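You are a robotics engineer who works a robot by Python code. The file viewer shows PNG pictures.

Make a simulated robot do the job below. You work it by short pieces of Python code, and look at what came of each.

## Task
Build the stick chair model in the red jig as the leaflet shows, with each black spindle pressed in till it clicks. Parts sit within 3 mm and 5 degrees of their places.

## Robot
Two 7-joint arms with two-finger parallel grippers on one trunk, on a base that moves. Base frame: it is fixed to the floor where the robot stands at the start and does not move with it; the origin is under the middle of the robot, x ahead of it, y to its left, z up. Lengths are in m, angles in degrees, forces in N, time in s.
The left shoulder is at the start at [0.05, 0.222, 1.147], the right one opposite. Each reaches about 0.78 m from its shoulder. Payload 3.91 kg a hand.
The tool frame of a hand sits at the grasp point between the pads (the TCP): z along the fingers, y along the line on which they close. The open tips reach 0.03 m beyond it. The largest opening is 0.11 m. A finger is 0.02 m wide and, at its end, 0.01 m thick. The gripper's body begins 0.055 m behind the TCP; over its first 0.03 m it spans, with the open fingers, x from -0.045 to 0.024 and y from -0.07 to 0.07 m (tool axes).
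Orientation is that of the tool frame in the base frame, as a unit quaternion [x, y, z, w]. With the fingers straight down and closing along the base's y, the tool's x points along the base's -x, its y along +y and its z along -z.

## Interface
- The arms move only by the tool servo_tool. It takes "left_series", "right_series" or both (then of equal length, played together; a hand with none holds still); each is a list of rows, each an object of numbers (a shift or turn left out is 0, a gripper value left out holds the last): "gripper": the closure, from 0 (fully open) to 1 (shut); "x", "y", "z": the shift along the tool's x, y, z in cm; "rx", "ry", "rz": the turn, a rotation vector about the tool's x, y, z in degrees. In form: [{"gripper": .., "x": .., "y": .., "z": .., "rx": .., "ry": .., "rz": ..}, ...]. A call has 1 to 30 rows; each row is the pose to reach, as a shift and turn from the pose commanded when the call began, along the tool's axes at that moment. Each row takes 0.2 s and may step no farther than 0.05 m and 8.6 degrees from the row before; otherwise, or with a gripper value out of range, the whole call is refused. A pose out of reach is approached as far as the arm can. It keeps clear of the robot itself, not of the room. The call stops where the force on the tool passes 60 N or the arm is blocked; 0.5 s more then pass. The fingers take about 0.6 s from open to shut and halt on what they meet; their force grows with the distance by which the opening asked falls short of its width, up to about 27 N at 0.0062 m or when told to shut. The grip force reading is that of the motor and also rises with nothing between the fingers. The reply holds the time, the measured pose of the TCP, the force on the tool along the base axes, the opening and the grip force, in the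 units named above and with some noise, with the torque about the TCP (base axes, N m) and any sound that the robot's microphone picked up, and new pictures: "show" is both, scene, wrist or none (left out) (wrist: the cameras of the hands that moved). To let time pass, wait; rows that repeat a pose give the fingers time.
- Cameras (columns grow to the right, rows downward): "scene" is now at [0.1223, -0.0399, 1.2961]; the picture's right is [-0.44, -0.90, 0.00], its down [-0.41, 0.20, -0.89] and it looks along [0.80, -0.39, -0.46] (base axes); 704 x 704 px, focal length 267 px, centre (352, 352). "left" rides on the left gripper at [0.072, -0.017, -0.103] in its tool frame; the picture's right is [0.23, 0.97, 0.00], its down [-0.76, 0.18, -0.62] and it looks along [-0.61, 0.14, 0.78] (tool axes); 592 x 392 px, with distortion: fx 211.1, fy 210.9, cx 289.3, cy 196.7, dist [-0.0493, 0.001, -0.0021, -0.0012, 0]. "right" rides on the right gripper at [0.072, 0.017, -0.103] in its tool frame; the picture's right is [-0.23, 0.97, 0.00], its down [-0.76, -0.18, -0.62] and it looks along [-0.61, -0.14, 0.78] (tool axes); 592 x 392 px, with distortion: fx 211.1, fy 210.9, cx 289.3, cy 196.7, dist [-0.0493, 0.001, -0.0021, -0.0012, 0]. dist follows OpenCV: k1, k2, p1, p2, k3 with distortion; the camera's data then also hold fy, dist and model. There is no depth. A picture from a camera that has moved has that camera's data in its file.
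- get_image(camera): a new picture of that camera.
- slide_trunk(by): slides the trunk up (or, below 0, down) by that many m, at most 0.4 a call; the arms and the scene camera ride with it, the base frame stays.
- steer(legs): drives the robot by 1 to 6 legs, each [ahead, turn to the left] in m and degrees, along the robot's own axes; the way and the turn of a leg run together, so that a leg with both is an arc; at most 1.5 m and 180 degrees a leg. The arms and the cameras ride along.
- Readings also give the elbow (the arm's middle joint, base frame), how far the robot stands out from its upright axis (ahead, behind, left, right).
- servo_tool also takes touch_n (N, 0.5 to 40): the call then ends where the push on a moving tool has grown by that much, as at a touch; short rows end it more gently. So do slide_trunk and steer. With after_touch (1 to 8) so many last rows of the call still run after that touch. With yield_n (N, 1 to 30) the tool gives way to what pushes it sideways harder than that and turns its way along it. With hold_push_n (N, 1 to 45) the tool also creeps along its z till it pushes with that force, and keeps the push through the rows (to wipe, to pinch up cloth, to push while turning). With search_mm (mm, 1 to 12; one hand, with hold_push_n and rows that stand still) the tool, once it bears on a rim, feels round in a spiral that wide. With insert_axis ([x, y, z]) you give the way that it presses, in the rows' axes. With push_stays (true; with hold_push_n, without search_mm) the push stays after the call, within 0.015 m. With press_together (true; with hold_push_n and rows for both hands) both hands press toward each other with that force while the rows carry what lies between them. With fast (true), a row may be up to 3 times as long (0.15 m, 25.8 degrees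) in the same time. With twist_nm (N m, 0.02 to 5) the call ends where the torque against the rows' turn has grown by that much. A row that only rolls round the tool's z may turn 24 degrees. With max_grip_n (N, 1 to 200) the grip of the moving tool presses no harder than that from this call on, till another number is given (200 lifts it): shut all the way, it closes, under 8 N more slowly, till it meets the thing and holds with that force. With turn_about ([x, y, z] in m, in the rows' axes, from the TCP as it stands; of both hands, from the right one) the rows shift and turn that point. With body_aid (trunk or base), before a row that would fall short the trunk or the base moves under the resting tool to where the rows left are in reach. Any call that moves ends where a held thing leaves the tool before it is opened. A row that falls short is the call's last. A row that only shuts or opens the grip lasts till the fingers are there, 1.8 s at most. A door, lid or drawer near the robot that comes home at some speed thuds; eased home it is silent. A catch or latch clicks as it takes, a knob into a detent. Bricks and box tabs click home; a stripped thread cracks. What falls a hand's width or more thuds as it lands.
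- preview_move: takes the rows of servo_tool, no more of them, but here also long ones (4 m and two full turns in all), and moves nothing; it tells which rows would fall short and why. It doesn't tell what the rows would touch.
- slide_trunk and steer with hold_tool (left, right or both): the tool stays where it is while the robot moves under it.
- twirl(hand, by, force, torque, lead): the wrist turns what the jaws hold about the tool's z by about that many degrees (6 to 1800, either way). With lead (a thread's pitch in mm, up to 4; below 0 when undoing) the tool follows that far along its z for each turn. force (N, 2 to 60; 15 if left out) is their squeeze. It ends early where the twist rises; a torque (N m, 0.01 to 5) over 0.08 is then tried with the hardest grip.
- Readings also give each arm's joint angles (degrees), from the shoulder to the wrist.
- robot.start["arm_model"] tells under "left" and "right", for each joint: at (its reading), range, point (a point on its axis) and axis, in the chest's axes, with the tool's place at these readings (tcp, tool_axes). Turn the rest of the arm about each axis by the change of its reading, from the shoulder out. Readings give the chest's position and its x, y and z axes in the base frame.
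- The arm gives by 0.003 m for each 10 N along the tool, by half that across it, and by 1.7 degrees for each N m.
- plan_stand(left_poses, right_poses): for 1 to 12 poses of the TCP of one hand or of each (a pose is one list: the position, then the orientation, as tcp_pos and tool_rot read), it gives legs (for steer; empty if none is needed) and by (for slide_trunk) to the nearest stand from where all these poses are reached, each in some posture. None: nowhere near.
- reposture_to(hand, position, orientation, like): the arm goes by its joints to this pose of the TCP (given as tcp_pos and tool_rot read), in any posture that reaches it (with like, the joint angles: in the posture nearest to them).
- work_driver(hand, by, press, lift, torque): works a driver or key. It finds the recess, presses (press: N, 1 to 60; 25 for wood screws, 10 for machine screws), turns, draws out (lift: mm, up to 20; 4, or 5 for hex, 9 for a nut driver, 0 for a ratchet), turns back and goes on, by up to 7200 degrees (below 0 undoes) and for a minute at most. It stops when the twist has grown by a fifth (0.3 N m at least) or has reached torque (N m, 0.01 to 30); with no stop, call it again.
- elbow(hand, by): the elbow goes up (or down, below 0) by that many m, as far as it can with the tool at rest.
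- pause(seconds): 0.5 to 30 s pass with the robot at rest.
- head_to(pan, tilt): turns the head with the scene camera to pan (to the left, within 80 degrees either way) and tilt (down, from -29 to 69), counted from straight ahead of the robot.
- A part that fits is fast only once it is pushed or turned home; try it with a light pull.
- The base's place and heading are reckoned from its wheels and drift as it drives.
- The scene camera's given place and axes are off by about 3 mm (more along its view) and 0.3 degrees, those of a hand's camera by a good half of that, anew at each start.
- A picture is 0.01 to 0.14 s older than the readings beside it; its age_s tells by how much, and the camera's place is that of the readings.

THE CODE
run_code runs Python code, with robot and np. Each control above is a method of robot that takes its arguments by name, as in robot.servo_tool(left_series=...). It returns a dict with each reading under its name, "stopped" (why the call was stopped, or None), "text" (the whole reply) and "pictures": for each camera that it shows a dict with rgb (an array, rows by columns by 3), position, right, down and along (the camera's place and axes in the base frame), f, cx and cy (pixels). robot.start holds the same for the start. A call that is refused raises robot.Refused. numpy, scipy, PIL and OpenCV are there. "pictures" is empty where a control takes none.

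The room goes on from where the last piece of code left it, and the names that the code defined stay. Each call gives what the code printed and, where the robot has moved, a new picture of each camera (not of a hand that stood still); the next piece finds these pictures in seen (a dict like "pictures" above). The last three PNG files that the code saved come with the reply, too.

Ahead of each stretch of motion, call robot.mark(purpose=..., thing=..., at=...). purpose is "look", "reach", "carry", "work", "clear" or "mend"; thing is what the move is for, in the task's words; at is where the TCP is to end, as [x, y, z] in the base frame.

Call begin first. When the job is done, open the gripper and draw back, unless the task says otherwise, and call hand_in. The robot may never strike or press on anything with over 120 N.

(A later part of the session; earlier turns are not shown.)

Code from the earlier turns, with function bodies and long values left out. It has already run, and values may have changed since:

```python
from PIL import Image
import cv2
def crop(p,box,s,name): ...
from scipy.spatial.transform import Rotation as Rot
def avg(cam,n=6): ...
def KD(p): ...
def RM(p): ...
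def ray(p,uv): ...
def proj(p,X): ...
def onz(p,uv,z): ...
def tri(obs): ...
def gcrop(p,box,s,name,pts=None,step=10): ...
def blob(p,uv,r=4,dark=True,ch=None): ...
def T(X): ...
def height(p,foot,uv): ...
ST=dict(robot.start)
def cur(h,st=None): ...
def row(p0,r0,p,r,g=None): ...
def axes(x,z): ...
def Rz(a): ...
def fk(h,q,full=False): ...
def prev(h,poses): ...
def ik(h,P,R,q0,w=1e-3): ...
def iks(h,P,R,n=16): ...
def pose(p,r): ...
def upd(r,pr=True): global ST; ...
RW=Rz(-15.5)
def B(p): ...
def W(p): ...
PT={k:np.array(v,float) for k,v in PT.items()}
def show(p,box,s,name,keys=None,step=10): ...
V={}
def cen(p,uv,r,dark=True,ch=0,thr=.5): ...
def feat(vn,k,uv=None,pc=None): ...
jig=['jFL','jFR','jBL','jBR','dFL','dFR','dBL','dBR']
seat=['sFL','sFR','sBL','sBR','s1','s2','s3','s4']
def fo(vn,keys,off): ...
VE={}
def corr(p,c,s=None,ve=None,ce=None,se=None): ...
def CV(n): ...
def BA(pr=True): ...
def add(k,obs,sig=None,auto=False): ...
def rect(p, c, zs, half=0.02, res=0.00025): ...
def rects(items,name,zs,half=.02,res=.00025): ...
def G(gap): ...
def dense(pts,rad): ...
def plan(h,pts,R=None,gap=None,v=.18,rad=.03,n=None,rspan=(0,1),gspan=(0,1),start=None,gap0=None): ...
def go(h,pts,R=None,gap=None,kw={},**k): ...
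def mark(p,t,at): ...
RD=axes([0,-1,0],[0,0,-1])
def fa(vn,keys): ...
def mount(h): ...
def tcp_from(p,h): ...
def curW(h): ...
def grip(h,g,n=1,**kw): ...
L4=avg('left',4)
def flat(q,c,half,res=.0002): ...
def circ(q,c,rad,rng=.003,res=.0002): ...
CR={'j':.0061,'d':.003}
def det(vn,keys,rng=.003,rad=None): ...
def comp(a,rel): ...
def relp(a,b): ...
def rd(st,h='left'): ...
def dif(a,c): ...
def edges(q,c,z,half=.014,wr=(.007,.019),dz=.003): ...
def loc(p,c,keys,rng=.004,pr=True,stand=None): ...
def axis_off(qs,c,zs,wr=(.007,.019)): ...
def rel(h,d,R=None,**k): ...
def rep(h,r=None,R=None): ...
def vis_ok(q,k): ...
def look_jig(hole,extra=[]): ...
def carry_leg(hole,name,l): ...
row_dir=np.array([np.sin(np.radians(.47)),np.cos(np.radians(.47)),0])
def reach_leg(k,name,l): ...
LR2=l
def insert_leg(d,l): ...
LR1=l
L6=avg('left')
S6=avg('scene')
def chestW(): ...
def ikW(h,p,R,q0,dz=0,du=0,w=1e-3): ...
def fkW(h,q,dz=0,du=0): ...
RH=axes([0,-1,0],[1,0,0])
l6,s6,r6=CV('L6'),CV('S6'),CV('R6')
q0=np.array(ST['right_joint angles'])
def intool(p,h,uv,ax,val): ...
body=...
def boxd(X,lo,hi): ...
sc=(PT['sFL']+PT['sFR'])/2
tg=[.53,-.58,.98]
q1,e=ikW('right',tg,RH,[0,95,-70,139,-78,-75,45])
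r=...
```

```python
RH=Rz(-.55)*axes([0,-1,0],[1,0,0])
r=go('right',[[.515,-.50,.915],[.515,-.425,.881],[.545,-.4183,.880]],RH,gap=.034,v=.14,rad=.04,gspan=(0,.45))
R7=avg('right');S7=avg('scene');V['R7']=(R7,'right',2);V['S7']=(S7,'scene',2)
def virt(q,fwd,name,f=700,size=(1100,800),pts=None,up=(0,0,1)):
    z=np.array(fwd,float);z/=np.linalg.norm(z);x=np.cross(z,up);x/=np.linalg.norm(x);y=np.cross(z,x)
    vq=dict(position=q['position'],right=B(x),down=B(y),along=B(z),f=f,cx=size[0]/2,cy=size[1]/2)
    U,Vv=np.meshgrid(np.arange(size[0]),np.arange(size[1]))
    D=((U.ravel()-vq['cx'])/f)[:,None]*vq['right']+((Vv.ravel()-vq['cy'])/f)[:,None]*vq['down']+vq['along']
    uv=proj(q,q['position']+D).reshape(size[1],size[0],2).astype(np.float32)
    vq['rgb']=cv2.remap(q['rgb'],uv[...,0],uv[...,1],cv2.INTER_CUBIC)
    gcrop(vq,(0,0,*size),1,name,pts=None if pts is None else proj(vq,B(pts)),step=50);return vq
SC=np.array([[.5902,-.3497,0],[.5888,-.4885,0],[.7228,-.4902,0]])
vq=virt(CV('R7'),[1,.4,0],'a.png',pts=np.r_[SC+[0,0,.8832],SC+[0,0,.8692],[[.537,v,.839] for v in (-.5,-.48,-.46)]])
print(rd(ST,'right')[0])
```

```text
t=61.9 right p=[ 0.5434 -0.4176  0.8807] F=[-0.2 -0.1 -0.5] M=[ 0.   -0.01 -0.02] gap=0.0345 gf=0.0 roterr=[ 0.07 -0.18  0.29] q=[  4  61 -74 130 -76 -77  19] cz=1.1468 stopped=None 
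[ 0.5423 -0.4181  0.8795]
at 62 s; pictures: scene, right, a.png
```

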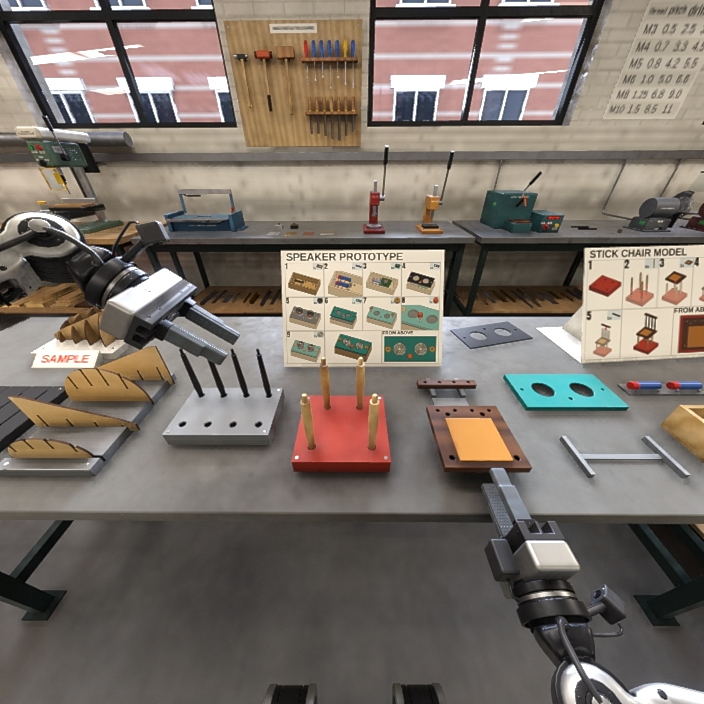

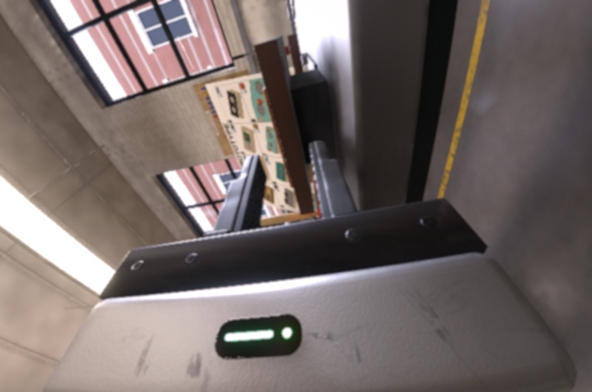

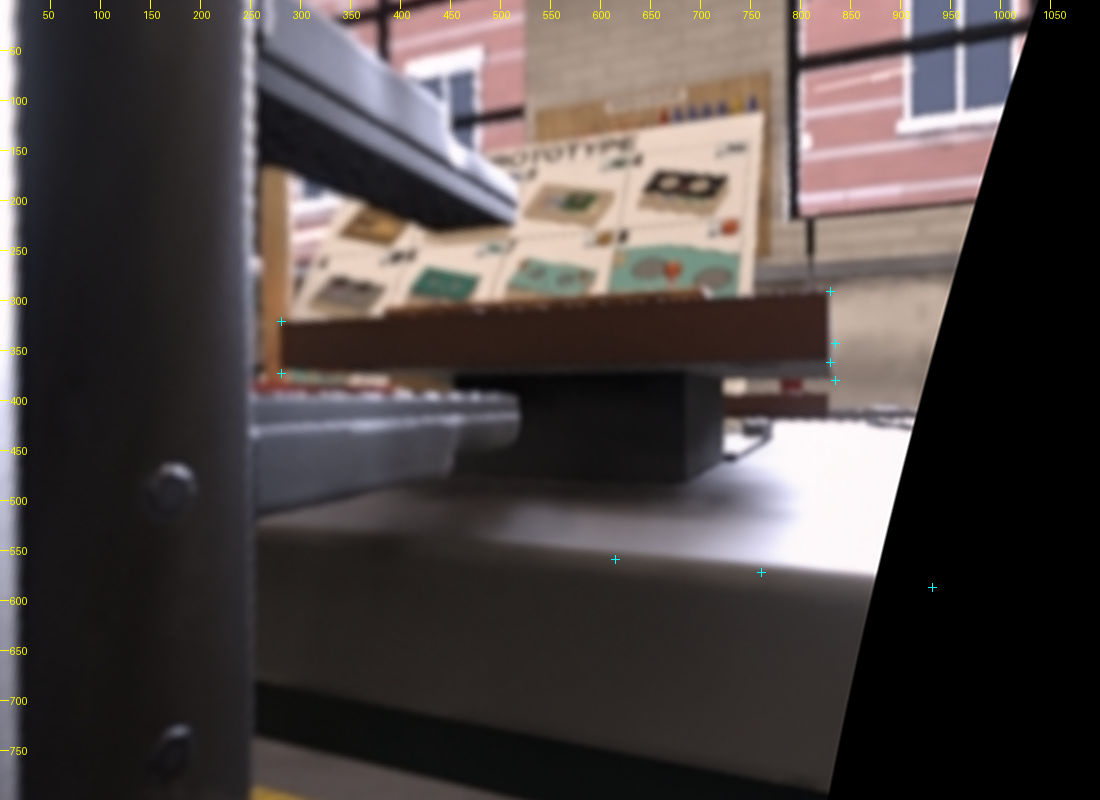

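```python
print('pedestal',W(onz(vq,(686,483),.839)),W(onz(vq,(723,461),.839)))
def onu(q,uv,u):
    o,d=ray(q,uv);o=W(o);d=W(d);return o+d*(u-o[0])/d[0]
print('cushion',onu(vq,(695,289),.599),onu(vq,(395,309),.6),'seat top',onu(vq,(826,293),.5888),onu(vq,(827,362),.5888))
print('cushion edge',W(onz(s6,(490,460),.887)))
def lineuz(obs):
    A=[];b=[]
    for q,uv in obs:
        o,d=ray(q,uv);o=W(o);d=W(d);n=np.array([d[2],-d[0]]);A.append(n);b.append(n@o[[0,2]])
    return np.linalg.lstsq(np.array(A),np.array(b),rcond=None)[0]
print('table top edge',lineuz([(s6,(500,513.5)),(vq,(500,550))]),'lower edge',lineuz([(s6,(500,522.3)),(vq,(500,732))]))
print([W(onz(CV('L3'),uv,.839)) for uv in [(430,27),(400,92),(360,172)]])
```

```text
pedestal [ 0.6329 -0.4518  0.839 ] [ 0.7075 -0.4514  0.839 ]
cushion [ 0.599  -0.4603  0.8868] [ 0.6    -0.3798  0.8863] seat top [ 0.5888 -0.4878  0.8829] [ 0.5888 -0.488   0.8693]
cushion edge [ 0.5978 -0.4247  0.887 ]
table top edge [0.5373 0.8388] lower edge [0.536  0.8116]
[array([ 0.5463, -0.1382,  0.839 ]), array([ 0.5444, -0.0643,  0.839 ]), array([0.5439, 0.0658, 0.839 ])]
at 62 s; pictures: none, as the robot has not moved
```

```python
r=go('right',[[.555,-.4184,.8786],[.586,-.4187,.8786]],RH,v=.04,kw=dict(touch_n=5))
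R8=avg('right',4);print(rd(ST,'right')[0])
vq=virt(corr(R8,'right'),[1,.4,0],'a.png',pts=np.r_[SC+[0,0,.8832],SC+[0,0,.8692],[[.537,v,.839] for v in (-.5,-.48,-.46)]])
p,rr=curW('right')
if r['stopped'] is None and abs(p[2]-.8783)<.002:
    r=grip('right',1,3);rep('right',R=RH)
    R9=avg('right',6);S9=avg('scene',6)
    vq=virt(corr(R9,'right'),[1,.4,0],'b.png',pts=np.r_[SC+[0,0,.8832],SC+[0,0,.8692]])
    show(corr(S9,'scene',2,VE['S6']),(410,390,560,530),7,'c.png',keys=seat)
```

```text
t=64.0 right p=[ 0.5864 -0.4205  0.8778] F=[ 0.  -0.8  0.2] M=[ 0.02 -0.    0.  ] gap=0.0345 gf=0.0 roterr=[-0.22  0.06  0.02] q=[  9  59 -70 127 -69 -72  18] cz=1.1468 stopped=None 
[ 0.5858 -0.4198  0.8791]
t=65.0 right p=[ 0.5865 -0.4207  0.8784] F=[-0.8  0.6  0.3] M=[ 0.04 -0.04  0.03] gap=0.0174 gf=27.2 q=[  8  59 -70 127 -69 -72  18] cz=1.1468 Fmean=[-0.1  0.1  0.1] stopped=None 
t=65.0 right p=[ 0.5865 -0.4207  0.8784] F=[-0.8  0.6  0.3] M=[ 0.04 -0.04  0.03] gap=0.0174 gf=27.2 roterr=[ 0.04 -0.03 -0.08] q=[  8  59 -70 127 -69 -72  18] cz=1.1468
at 65 s; pictures: scene, right, a.png, b.png, c.png
```

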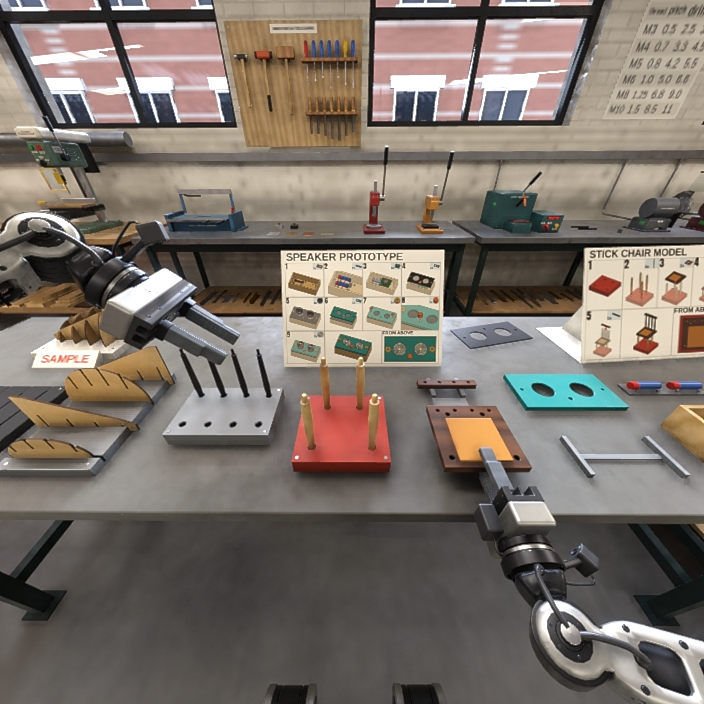

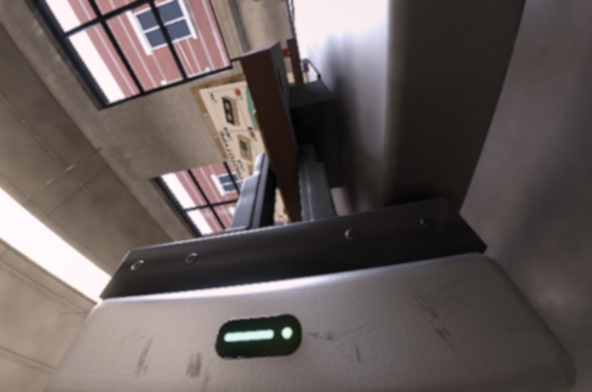

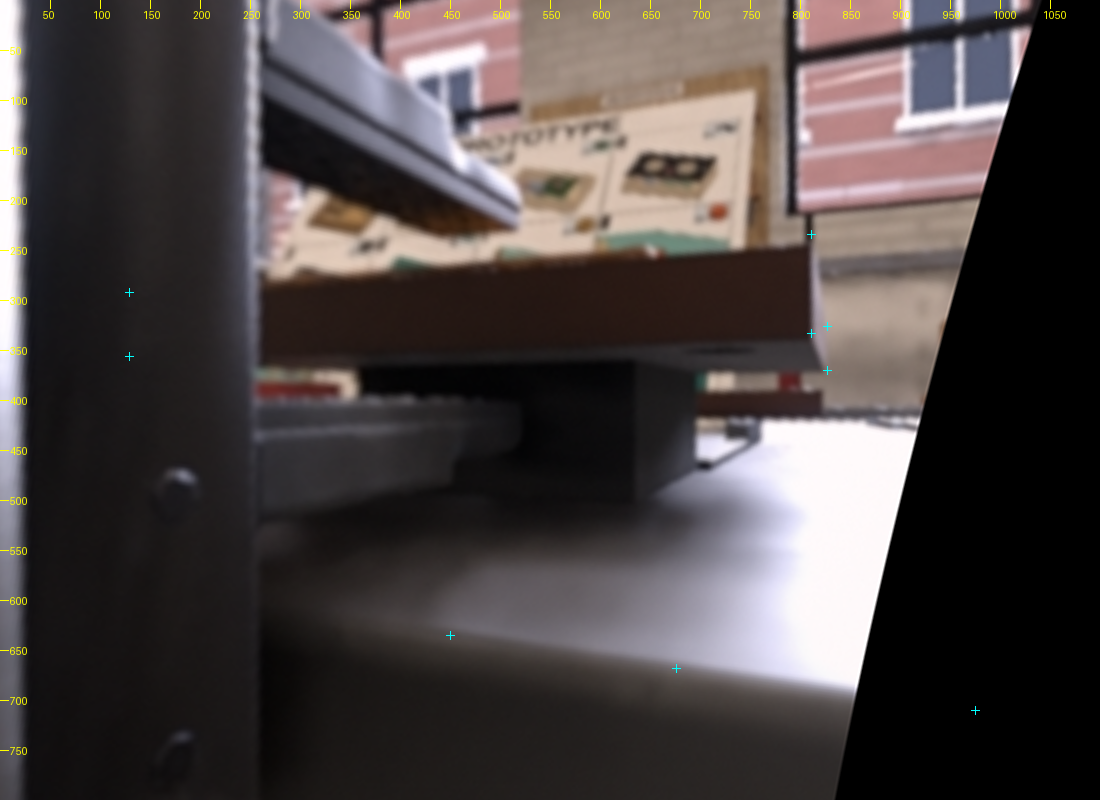

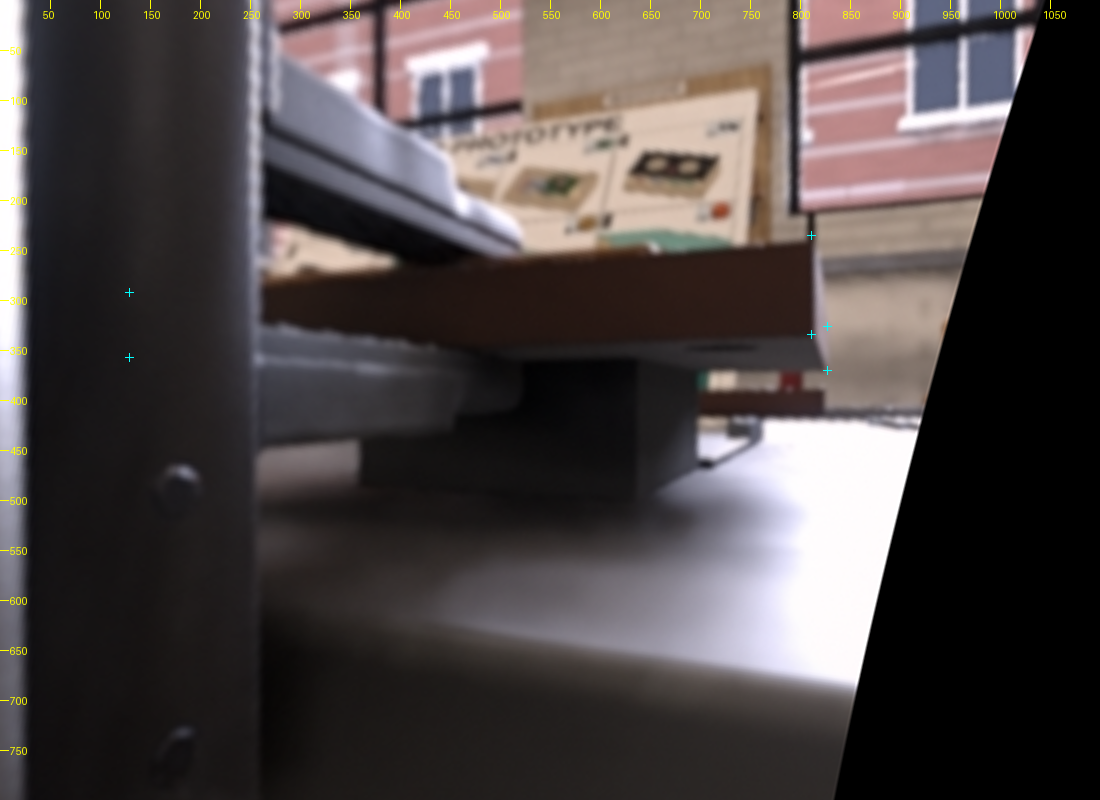

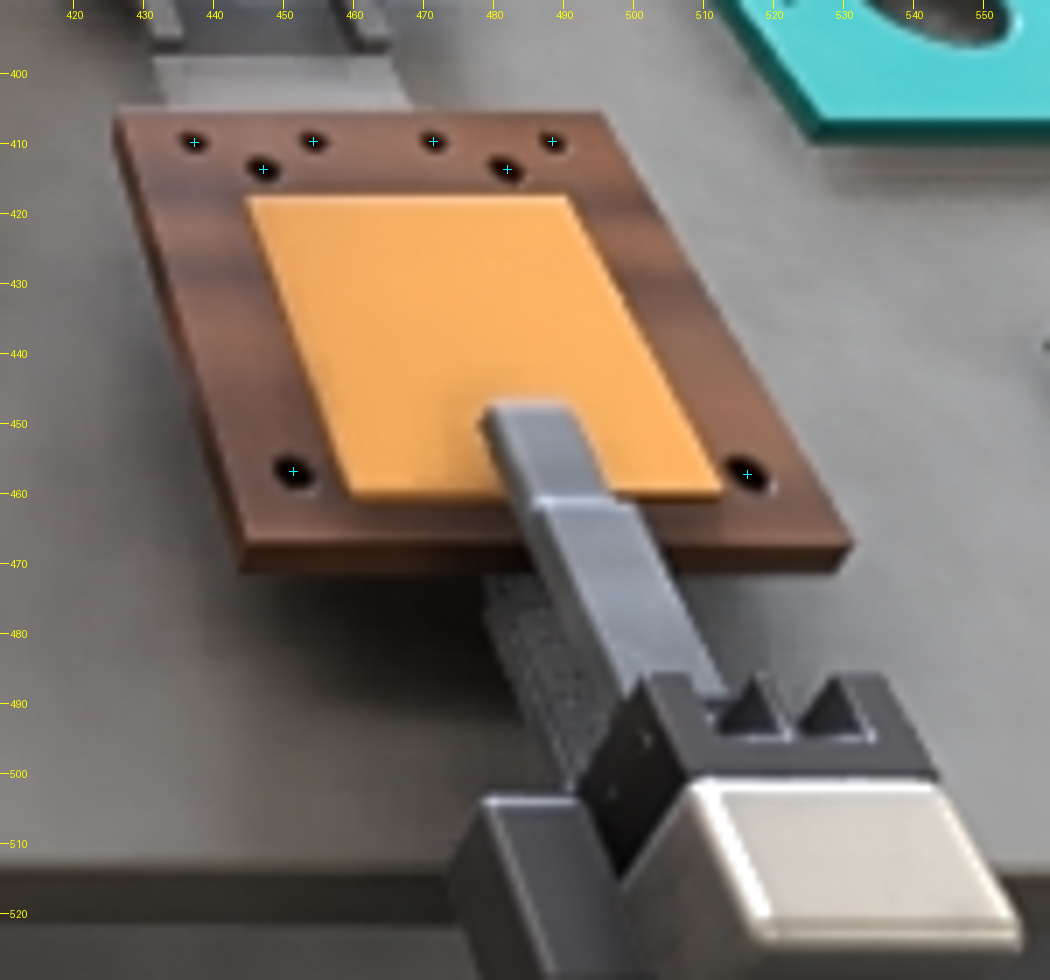

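```python
pg,rg=curW('right')
dS=np.mean([PT[k] for k in jig[:4]],0)-np.mean([PT[k] for k in seat[:4]],0);dS[2]=.114;print(dS)
tS=pg+dS
mark('carry','seat',tS)
r=go('right',[pg+[0,0,.075],[.632,-.40,1.02],[.636,-.33,1.038],tS+[0,0,.045],tS+[0,0,.026]],RH,v=.11,rad=.028)
Sa=avg('scene',6);La=avg('left',6);Ra=avg('right',6)
s=loc(Sa,'scene',['dkBR','h1','h2','h3','h4','r1','r2','r3','r4']);l=corr(La,'left',2,VE['L6']);print(La['position']-L6['position'],Sa['position']-S6['position'])
p,_=curW('right');HP=np.array([PT[k]+p-pg for k in seat])
gcrop(s,(270,330,420,450),7,'a.png',pts=proj(s,B(HP)));gcrop(l,(190,0,380,150),6,'b.png',pts=proj(l,B(HP)))
vq=virt(corr(Ra,'right'),[1,.4,0],'c.png',pts=np.r_[SC+[0,0,.8832]+p-pg,SC+[0,0,.8692]+p-pg,[np.r_[PT[k][:2],.997] for k in jig[:4]]])
```

```text
[0.0321 0.2389 0.114 ]
t=69.3 right p=[ 0.6193 -0.1804  1.0165] F=[-0.6  0.3 -2.1] M=[-0.    0.16 -0.05] gap=0.0174 gf=26.8 roterr=[-0.2   0.12 -0.03] q=[ 34   8 -77 121 -52 -94 -27] cz=1.1463 stopped=None 
 loc scene ['dkBR', 'h1', 'h2', 'h3', 'h4', 'r1', 'r2', 'r3', 'r4'] max res 0.40 [ 0.01 -0.12  0.14  0.04 -0.01 -0.01] 
[ 0.0009 -0.0023  0.0012] [ 0.0001 -0.0001 -0.0006]
at 69 s; pictures: scene, right, a.png, b.png, c.png
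```

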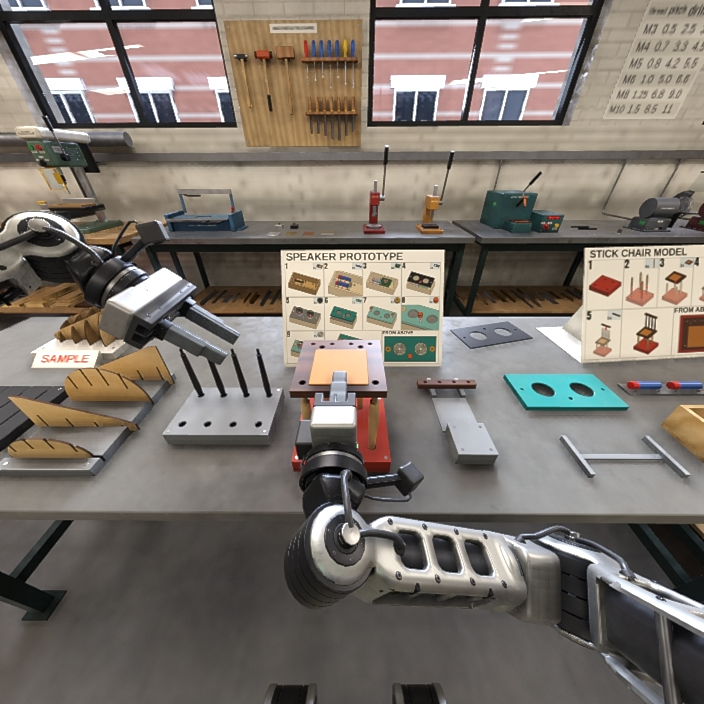

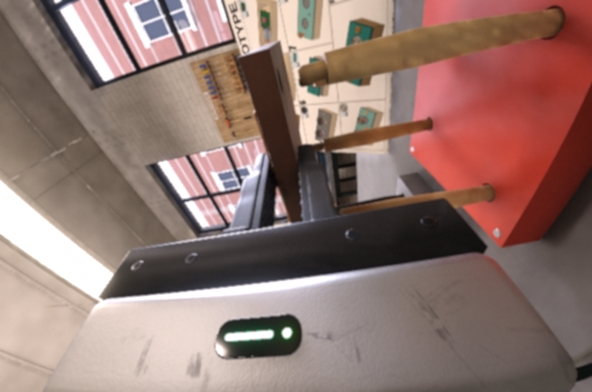

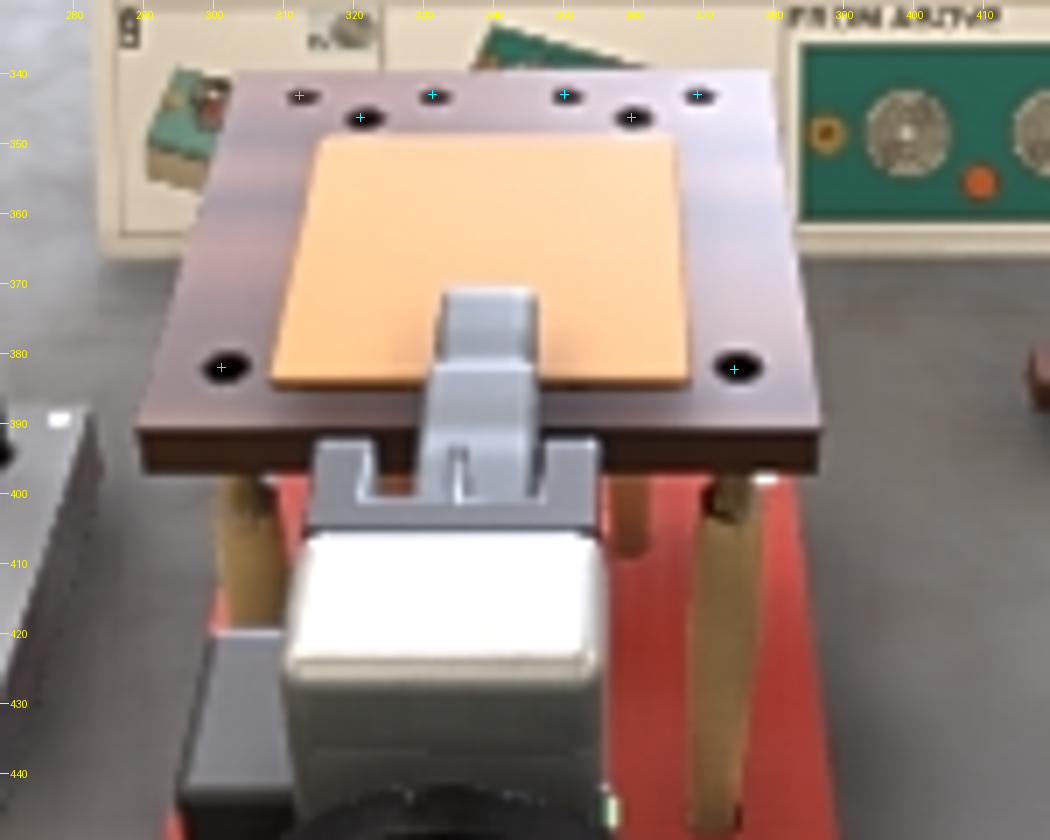

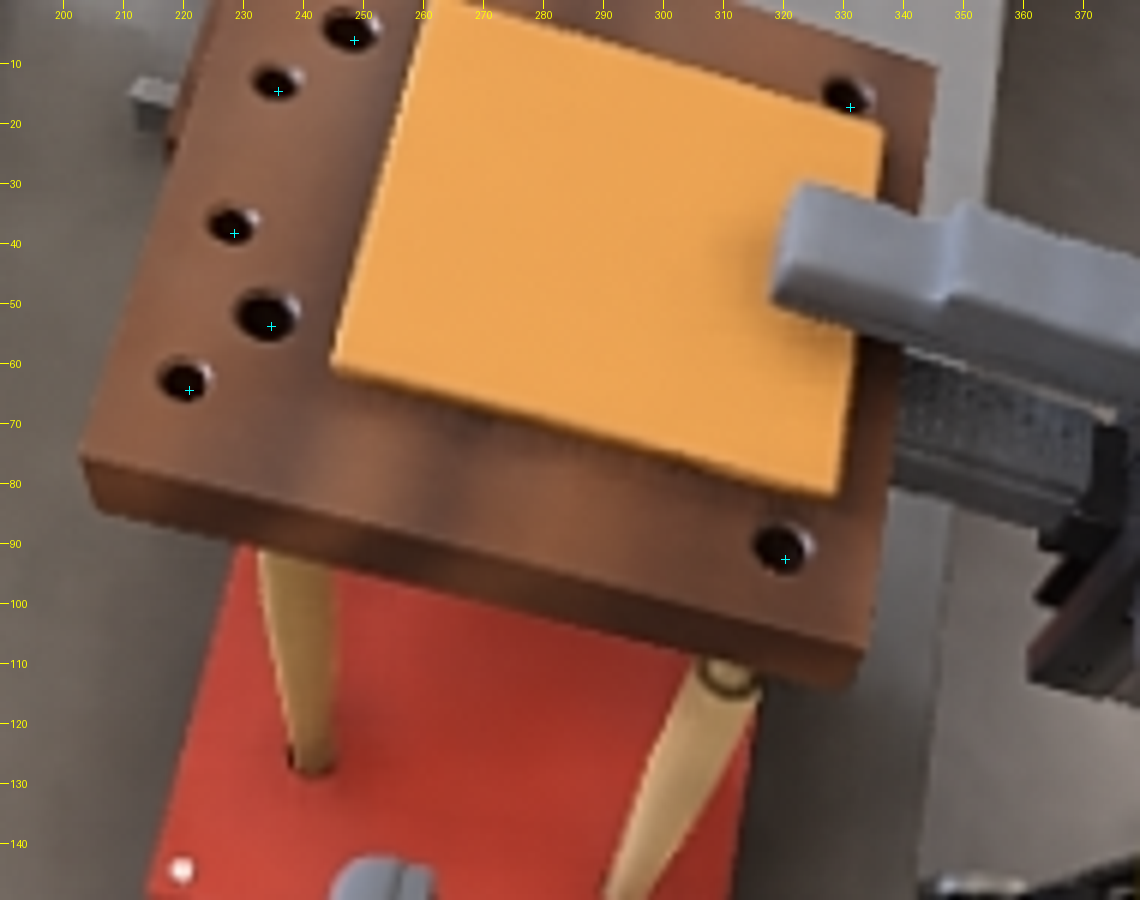

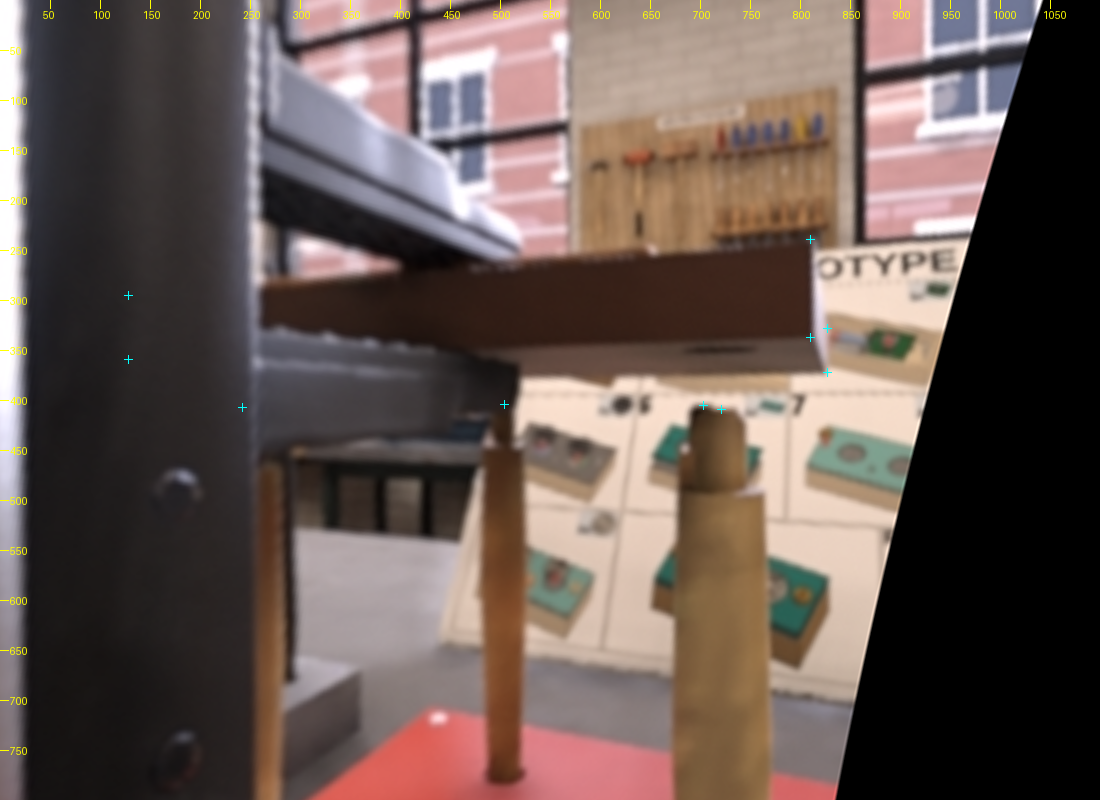

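```python
l=dict(l6,rgb=La['rgb']);s=dict(s6,rgb=Sa['rgb'])
print('still?',(circ(l,PT['dBL'],.003)[0]-circ(l6,PT['dBL'],.003)[0])*1e3,[(circ(s,PT[k],CR.get(k,CR.get(k[0])))[0]-circ(s6,PT[k],CR.get(k,CR.get(k[0])))[0])*1e3 for k in ['h4','h3','r1','r2']])
def tri_c(qs,c,rad,rng=.003):
    ob=[]
    for q in qs:
        X,sc,lo=circ(q,c,rad,rng)
        if X is not None:ob.append((q,proj(q,B(X))[0]))
    X,e=tri(ob);return W(X),e
TOP={}
for k in jig[:4]:
    X,e=tri_c([s6,l6],np.r_[PT[k][:2],.9965],.003,.002);TOP[k]=X;print(k,X,np.round((X-PT[k])[:2]*1e3,1),e)
SH={}
for k,c in zip(seat,HP):
    if k in('s4','sBR'):continue
    SH[k],e=tri_c([s,l],c,CR[k]);print(k,SH[k],np.round((SH[k]-PT[k]-dS)*1e3,1),e)
print('right cam: FR hole - tenon',(onu(vq,(718,350),.6372)-onu(vq,(718,430),.6372))*1e3)
ims=[flat(q,np.r_[PT[k][:2],.9965],.012,.0001)[0] for q in (s6,l6) for k in jig[:4]]
im=np.vstack([np.hstack(ims[:4]),np.hstack(ims[4:])]).clip(0,255).astype(np.uint8)
for i in range(2):
    for j in range(4):cv2.circle(im,(120+241*j,120+241*i),30,(0,255,255),1)
Image.fromarray(im).save('a.png')
```

```text
still? [ 0.0801 -0.636   0.    ] [array([0.325 , 0.2868, 0.    ]), array([0.4369, 0.152 , 0.    ]), array([ 0.1277, -0.5982,  0.    ]), array([ 0.4256, -0.2817,  0.    ])]
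jFL [ 0.6378 -0.1255  0.9974] [-0.5  0.5] [array([-0.1,  0.1]), array([-0. , -0.1])]
jFR [ 0.6371 -0.2334  0.997 ] [-0.1  0.2] [array([-0.1,  0.2]), array([-0.1, -0.3])]
jBL [ 0.7328 -0.1468  0.9967] [0.2 0.3] [array([-0. ,  0.1]), array([-0.1, -0.1])]
jBR [ 0.7321 -0.2147  0.9971] [ 0.3 -0. ] [array([-0.1,  0.1]), array([-0.1, -0.2])]
sFL [ 0.6395 -0.1252  1.0208] [ 1.2  0.9 23.6] [array([-0.2,  0.2]), array([-0.1, -0.4])]
sFR [ 0.6385 -0.2332  1.0213] [ 1.3  0.6 24.1] [array([-0.1,  0.1]), array([-0. , -0.2])]
sBL [ 0.7339 -0.146   1.0203] [ 1.3  0.8 23.1] [array([-0.1,  0.2]), array([-0.1, -0.3])]
s1 [ 0.7443 -0.1293  1.0201] [ 1.6  0.8 22.9] [array([-0.1,  0.2]), array([-0.2, -0.4])]
s2 [ 0.7438 -0.1632  1.0203] [ 1.1  0.9 23.1] [array([-0.1,  0.1]), array([-0.1, -0.3])]
s3 [ 0.7436 -0.1973  1.0205] [ 1.1  0.7 23.2] [array([-0.1,  0.1]), array([-0.1, -0.2])]
right cam: FR hole - tenon [ 0.      0.     13.6175]
at 69 s; pictures: a.png
```

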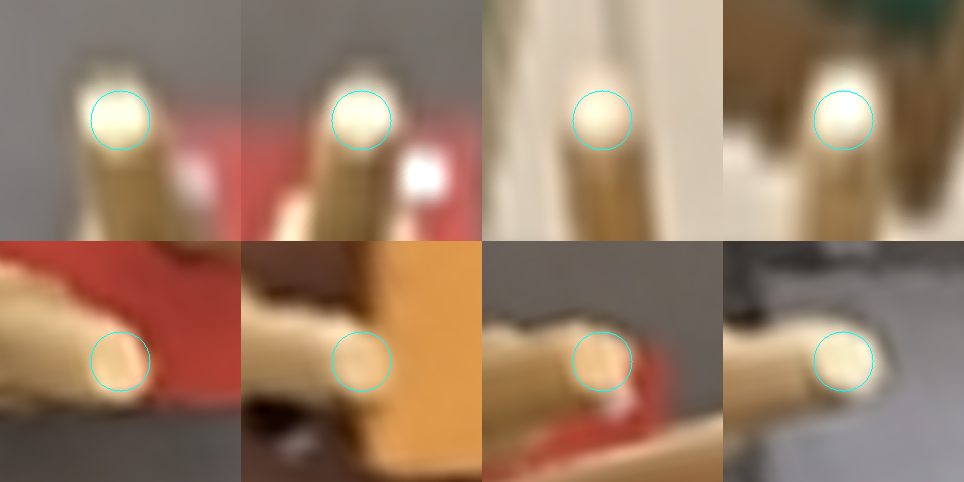

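```python
p,rr=curW('right')
Rn=Rot.from_rotvec([.2,-.35,0],degrees=True)*rr
r=rel('right',[[-.001,-.0005,-.003],[-.001,-.0005,-.027]],Rn,v=.015,rad=.002,rspan=(0,.25),kw=dict(touch_n=9))
def look_seat():
    Sa=avg('scene',4);La=avg('left',4);Ra=avg('right',3)
    l=dict(l6,rgb=La['rgb']);s=dict(s6,rgb=Sa['rgb'])
    p,_=curW('right');HP=np.array([PT[k]+p-pg for k in seat])
    for k,c in zip(seat,HP):
        try:
            X,e=tri_c([s,l],c,CR[k]);print(k,X,np.round((X-PT[k]-dS)*1e3,1),e)
        except Exception as ex:print(k,'-')
    gcrop(s,(270,330,420,450),7,'a.png');gcrop(l,(190,0,380,150),6,'b.png')
    virt(corr(Ra,'right'),[1,.4,0],'c.png')
look_seat()
```

```text
t=71.8 right p=[ 0.6184 -0.1818  0.9929] F=[-0.8 -0.4  6.4] M=[0.01 0.01 0.  ] gap=0.0173 gf=26.9 roterr=[ 0.02 -0.42  0.01] q=[ 32  10 -78 119 -56 -92 -22] cz=1.1464 stopped=None 
sFL [ 0.6383 -0.1271  0.9993] [-0.  -0.9  2.1] [array([-0.1,  0.1]), array([-0.1, -0.2])]
sFR [ 0.6379 -0.2343  0.9974] [ 0.7 -0.5  0.2] [array([-0.5,  0.7]), array([-0.3, -1.2])]
sBL [ 0.7344 -0.1492  0.996 ] [ 1.9 -2.4 -1.3] [array([ 0.2, -0.3]), array([0.2, 0.5])]
sBR [ 0.7333 -0.2144  0.9985] [1.3 0.3 1.3] [array([ 0.2, -0.3]), array([0.2, 0.6])]
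s1 [ 0.7439 -0.131   0.9974] [ 1.2 -0.9  0.2] [array([-0.1,  0.2]), array([-0.1, -0.3])]
s2 [ 0.7435 -0.1647  0.9977] [ 0.8 -0.7  0.4] [array([-0.1,  0.1]), array([-0.1, -0.3])]
s3 [ 0.7433 -0.1986  0.9977] [ 0.8 -0.7  0.5] [array([-0.1,  0.1]), array([-0.1, -0.3])]
s4 [ 0.7431 -0.2329  0.9978] [ 0.9 -1.   0.5] [array([-0.,  0.]), array([-0., -0.])]
at 72 s; pictures: scene, right, a.png, b.png, c.png
```

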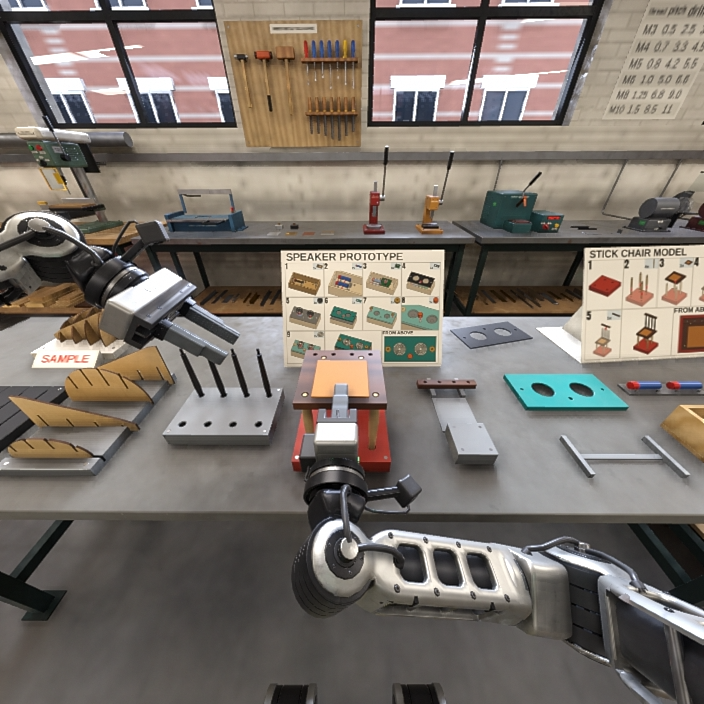

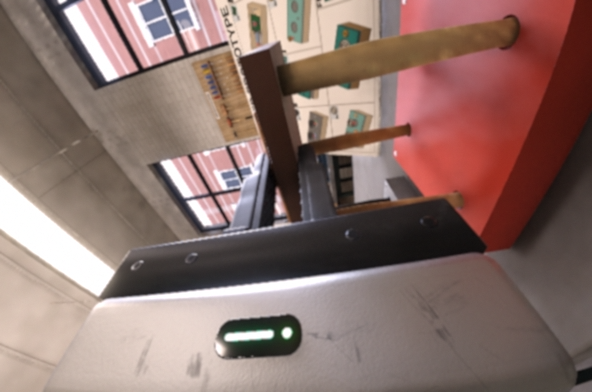

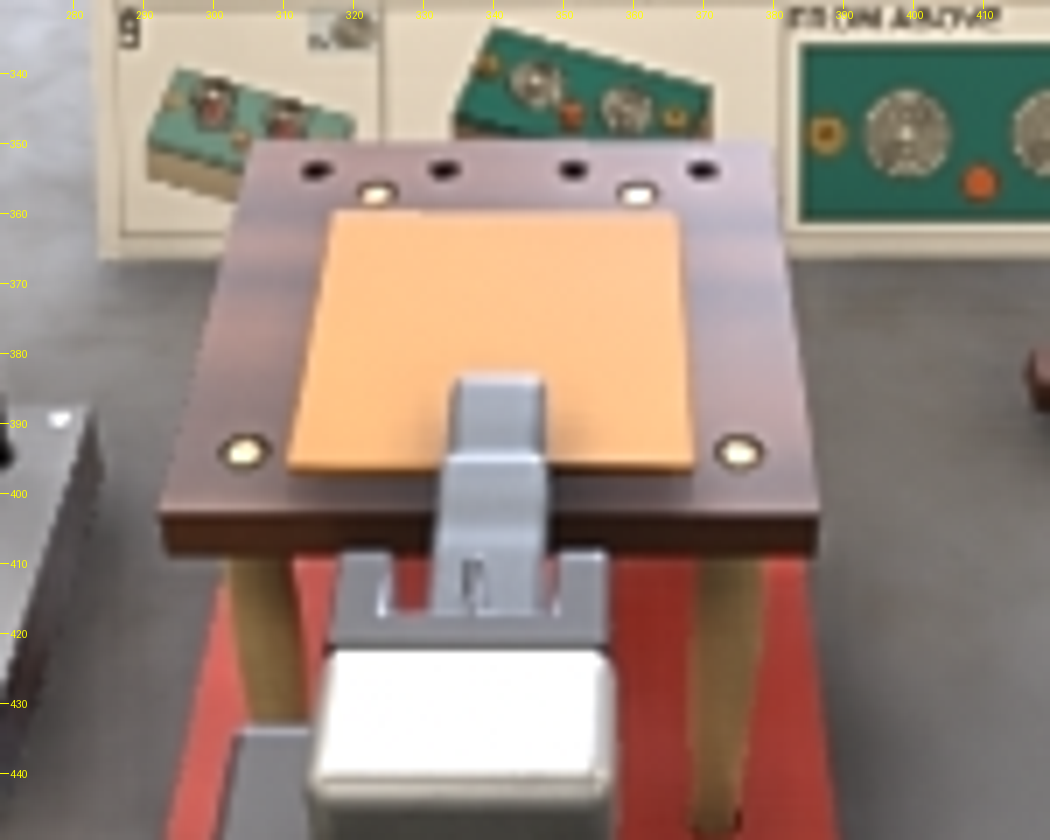

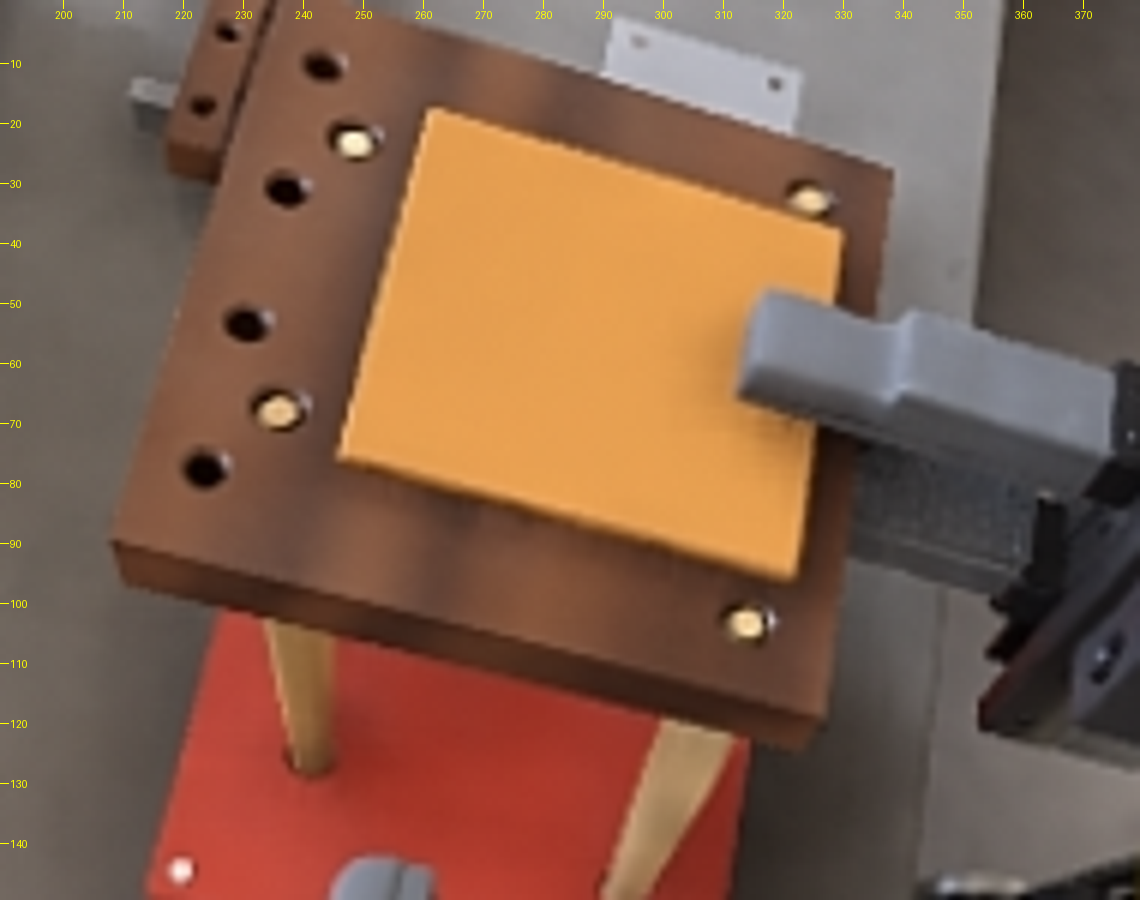

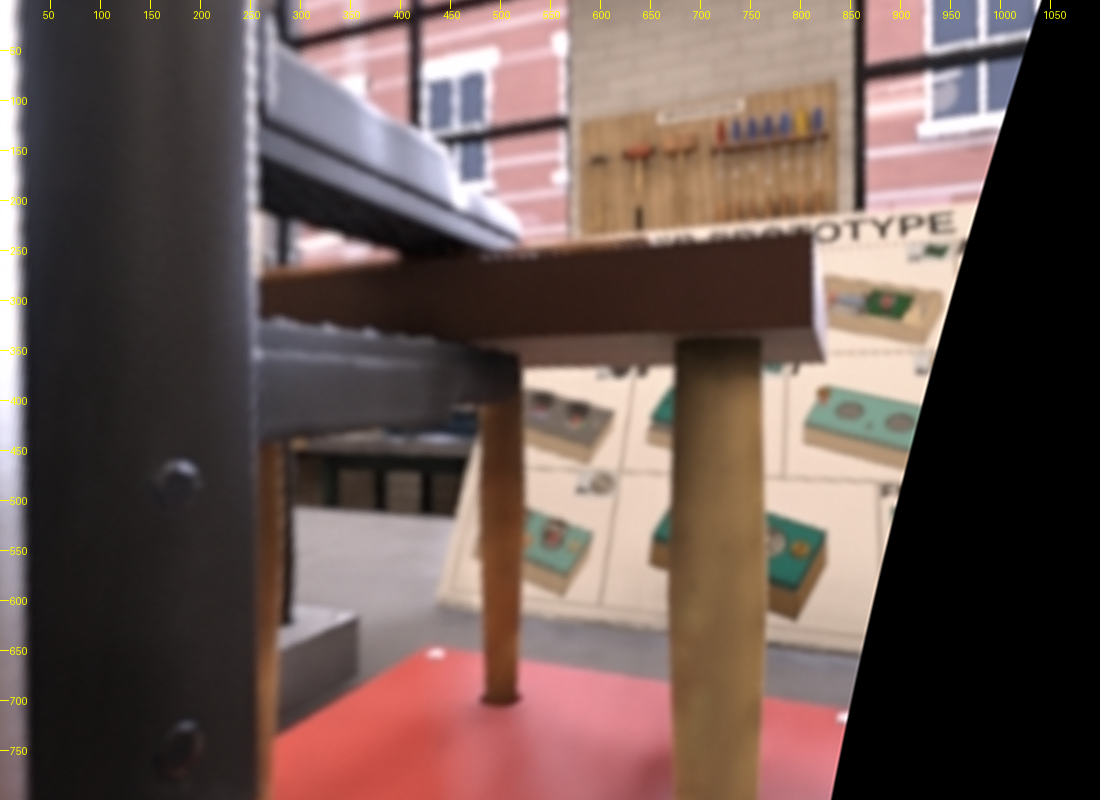

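```python
for i in range(4): PT['q%d'%(i+1)]=np.array([.7438-.00027*i,-.1309-.03392*i,.9976]);CR['q%d'%(i+1)]=.0041
for i in (1,2,3): PT['g%d'%i]=PT['g4']+row_dir*.05*(4-i)
print([PT['g%d'%i] for i in (1,2,3,4)],PT['p4'],PT['p3'])
ZS=.948
print(prev('left',[(B(p),RW*RD) for p in [[.77,-.016,1.05],[.77,-.016,ZS],[.77,-.016,1.125],[.705,-.12,1.125],[.705,-.2,1.125],[.743,-.233,1.12],[.743,-.233,1.08],[.743,-.18,1.12],[.77,.134,1.05],[.77,.134,ZS]]]))
for p in [[.743,-.233,1.12],[.743,-.233,1.085],[.743,-.131,1.12]]:print(np.round(ikW('left',p,RD,[105,5,-100,60,-75,90,-35])[0]))
s=dict(s6,rgb=avg('scene',6)['rgb'])
rects([(s,PT['g%d'%i]) for i in (1,2,3,4)]+[(LR1,PT['g1']),(LR2,PT['g2'])],'a.png',(.855,1.01),res=.0002)
```

```text
[array([0.7698, 0.1328, 0.8699]), array([0.7694, 0.0828, 0.8699]), array([0.769 , 0.0328, 0.8699]), array([ 0.7686, -0.0172,  0.8699])] [ 0.7699 -0.0156  0.9909] [0.7698 0.0345 0.9913]
every row is in reach
[111.  -8. -96.  39. -70. 101. -43.]
[108.  -5. -97.  45. -71.  97. -40.]
[112.  12. -96.  60. -71. 100. -42.]
at 72 s; pictures: scene, a.png
```

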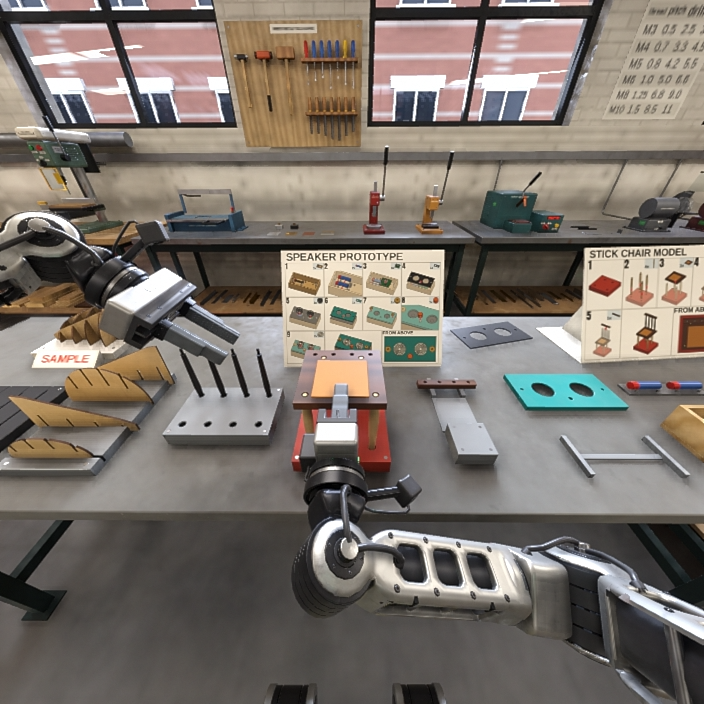

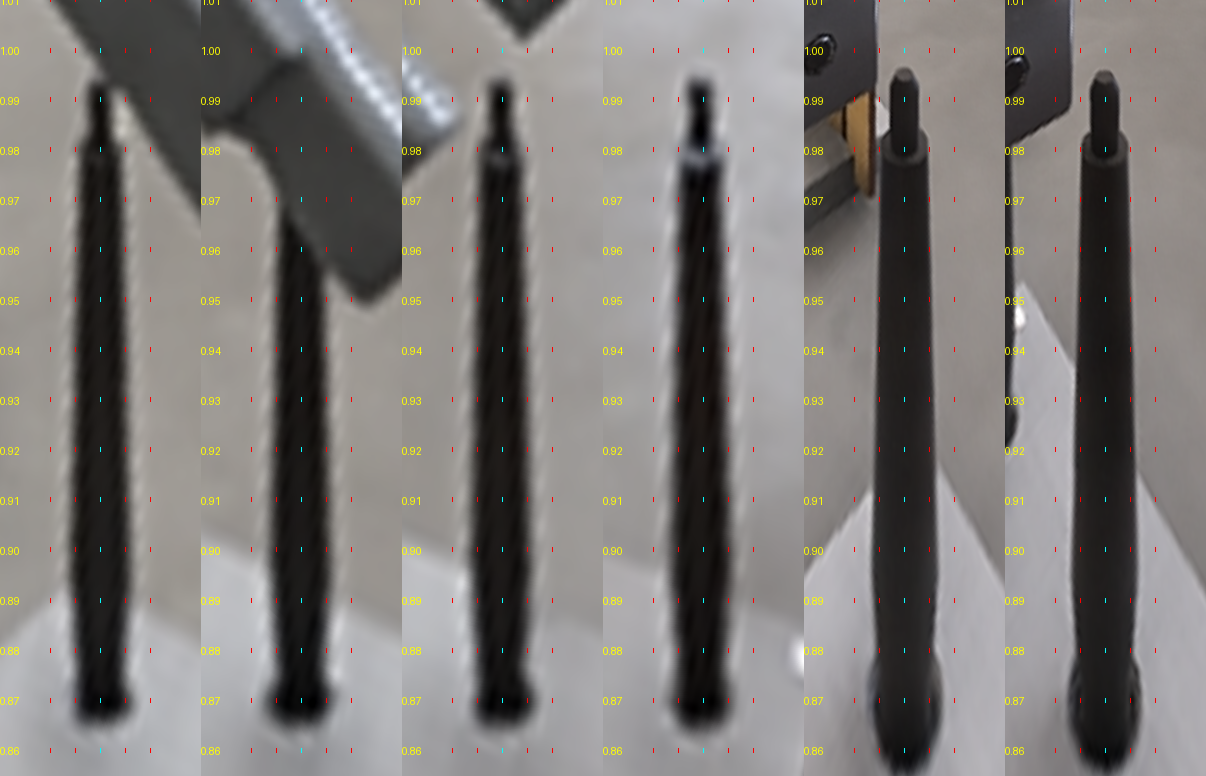

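```python
ZS=.950
t=np.r_[PT['g4'][:2]+[.0003,.0004],ZS]
mark('reach','first black spindle',t)
r=go('left',[t+[0,0,.125],t],RD,gap=.036,v=.13,rad=.04,rspan=(0,.6),start=tcp_from(corr(L6,'left',2,VE['L6'],np.zeros(6)),'left'))
rep('right')
l=loc(avg('left',3),'left',['dkBR','dkFR','h4','h3','dBL']);print('grip off',np.round((l['tcp'][0]-t)*1e3,1))
gcrop(l,(200,20,460,260),4,'a.png',pts=proj(l,B([PT['g4'],np.r_[t[:2],.98]])))
```

```text
t=75.0 left p=[ 0.7673 -0.0177  0.9497] F=[-0.1  0.5 -0.3] M=[ 0.01 -0.02  0.  ] gap=0.0373 gf=0.1 roterr=[ 0.06  0.34 -0.16] q=[  97   28 -104   69  -80   83  -52] cz=1.1470 stopped=None 
t=75.0 right p=[ 0.6183 -0.1816  0.9929] F=[0.1 0.5 5.1] M=[ 0.03  0.07 -0.01] gap=0.0173 gf=26.9 q=[ 32  10 -78 119 -56 -92 -22] cz=1.1470
 loc left ['dkBR', 'dkFR', 'h4', 'dBL'] max res 0.86 [ 0.48 -0.83  1.38  0.01  0.02 -0.06] [ 0.7681 -0.0184  0.9511]
grip off [-0.8 -1.6  1.1]
at 75 s; pictures: scene, left, a.png
```

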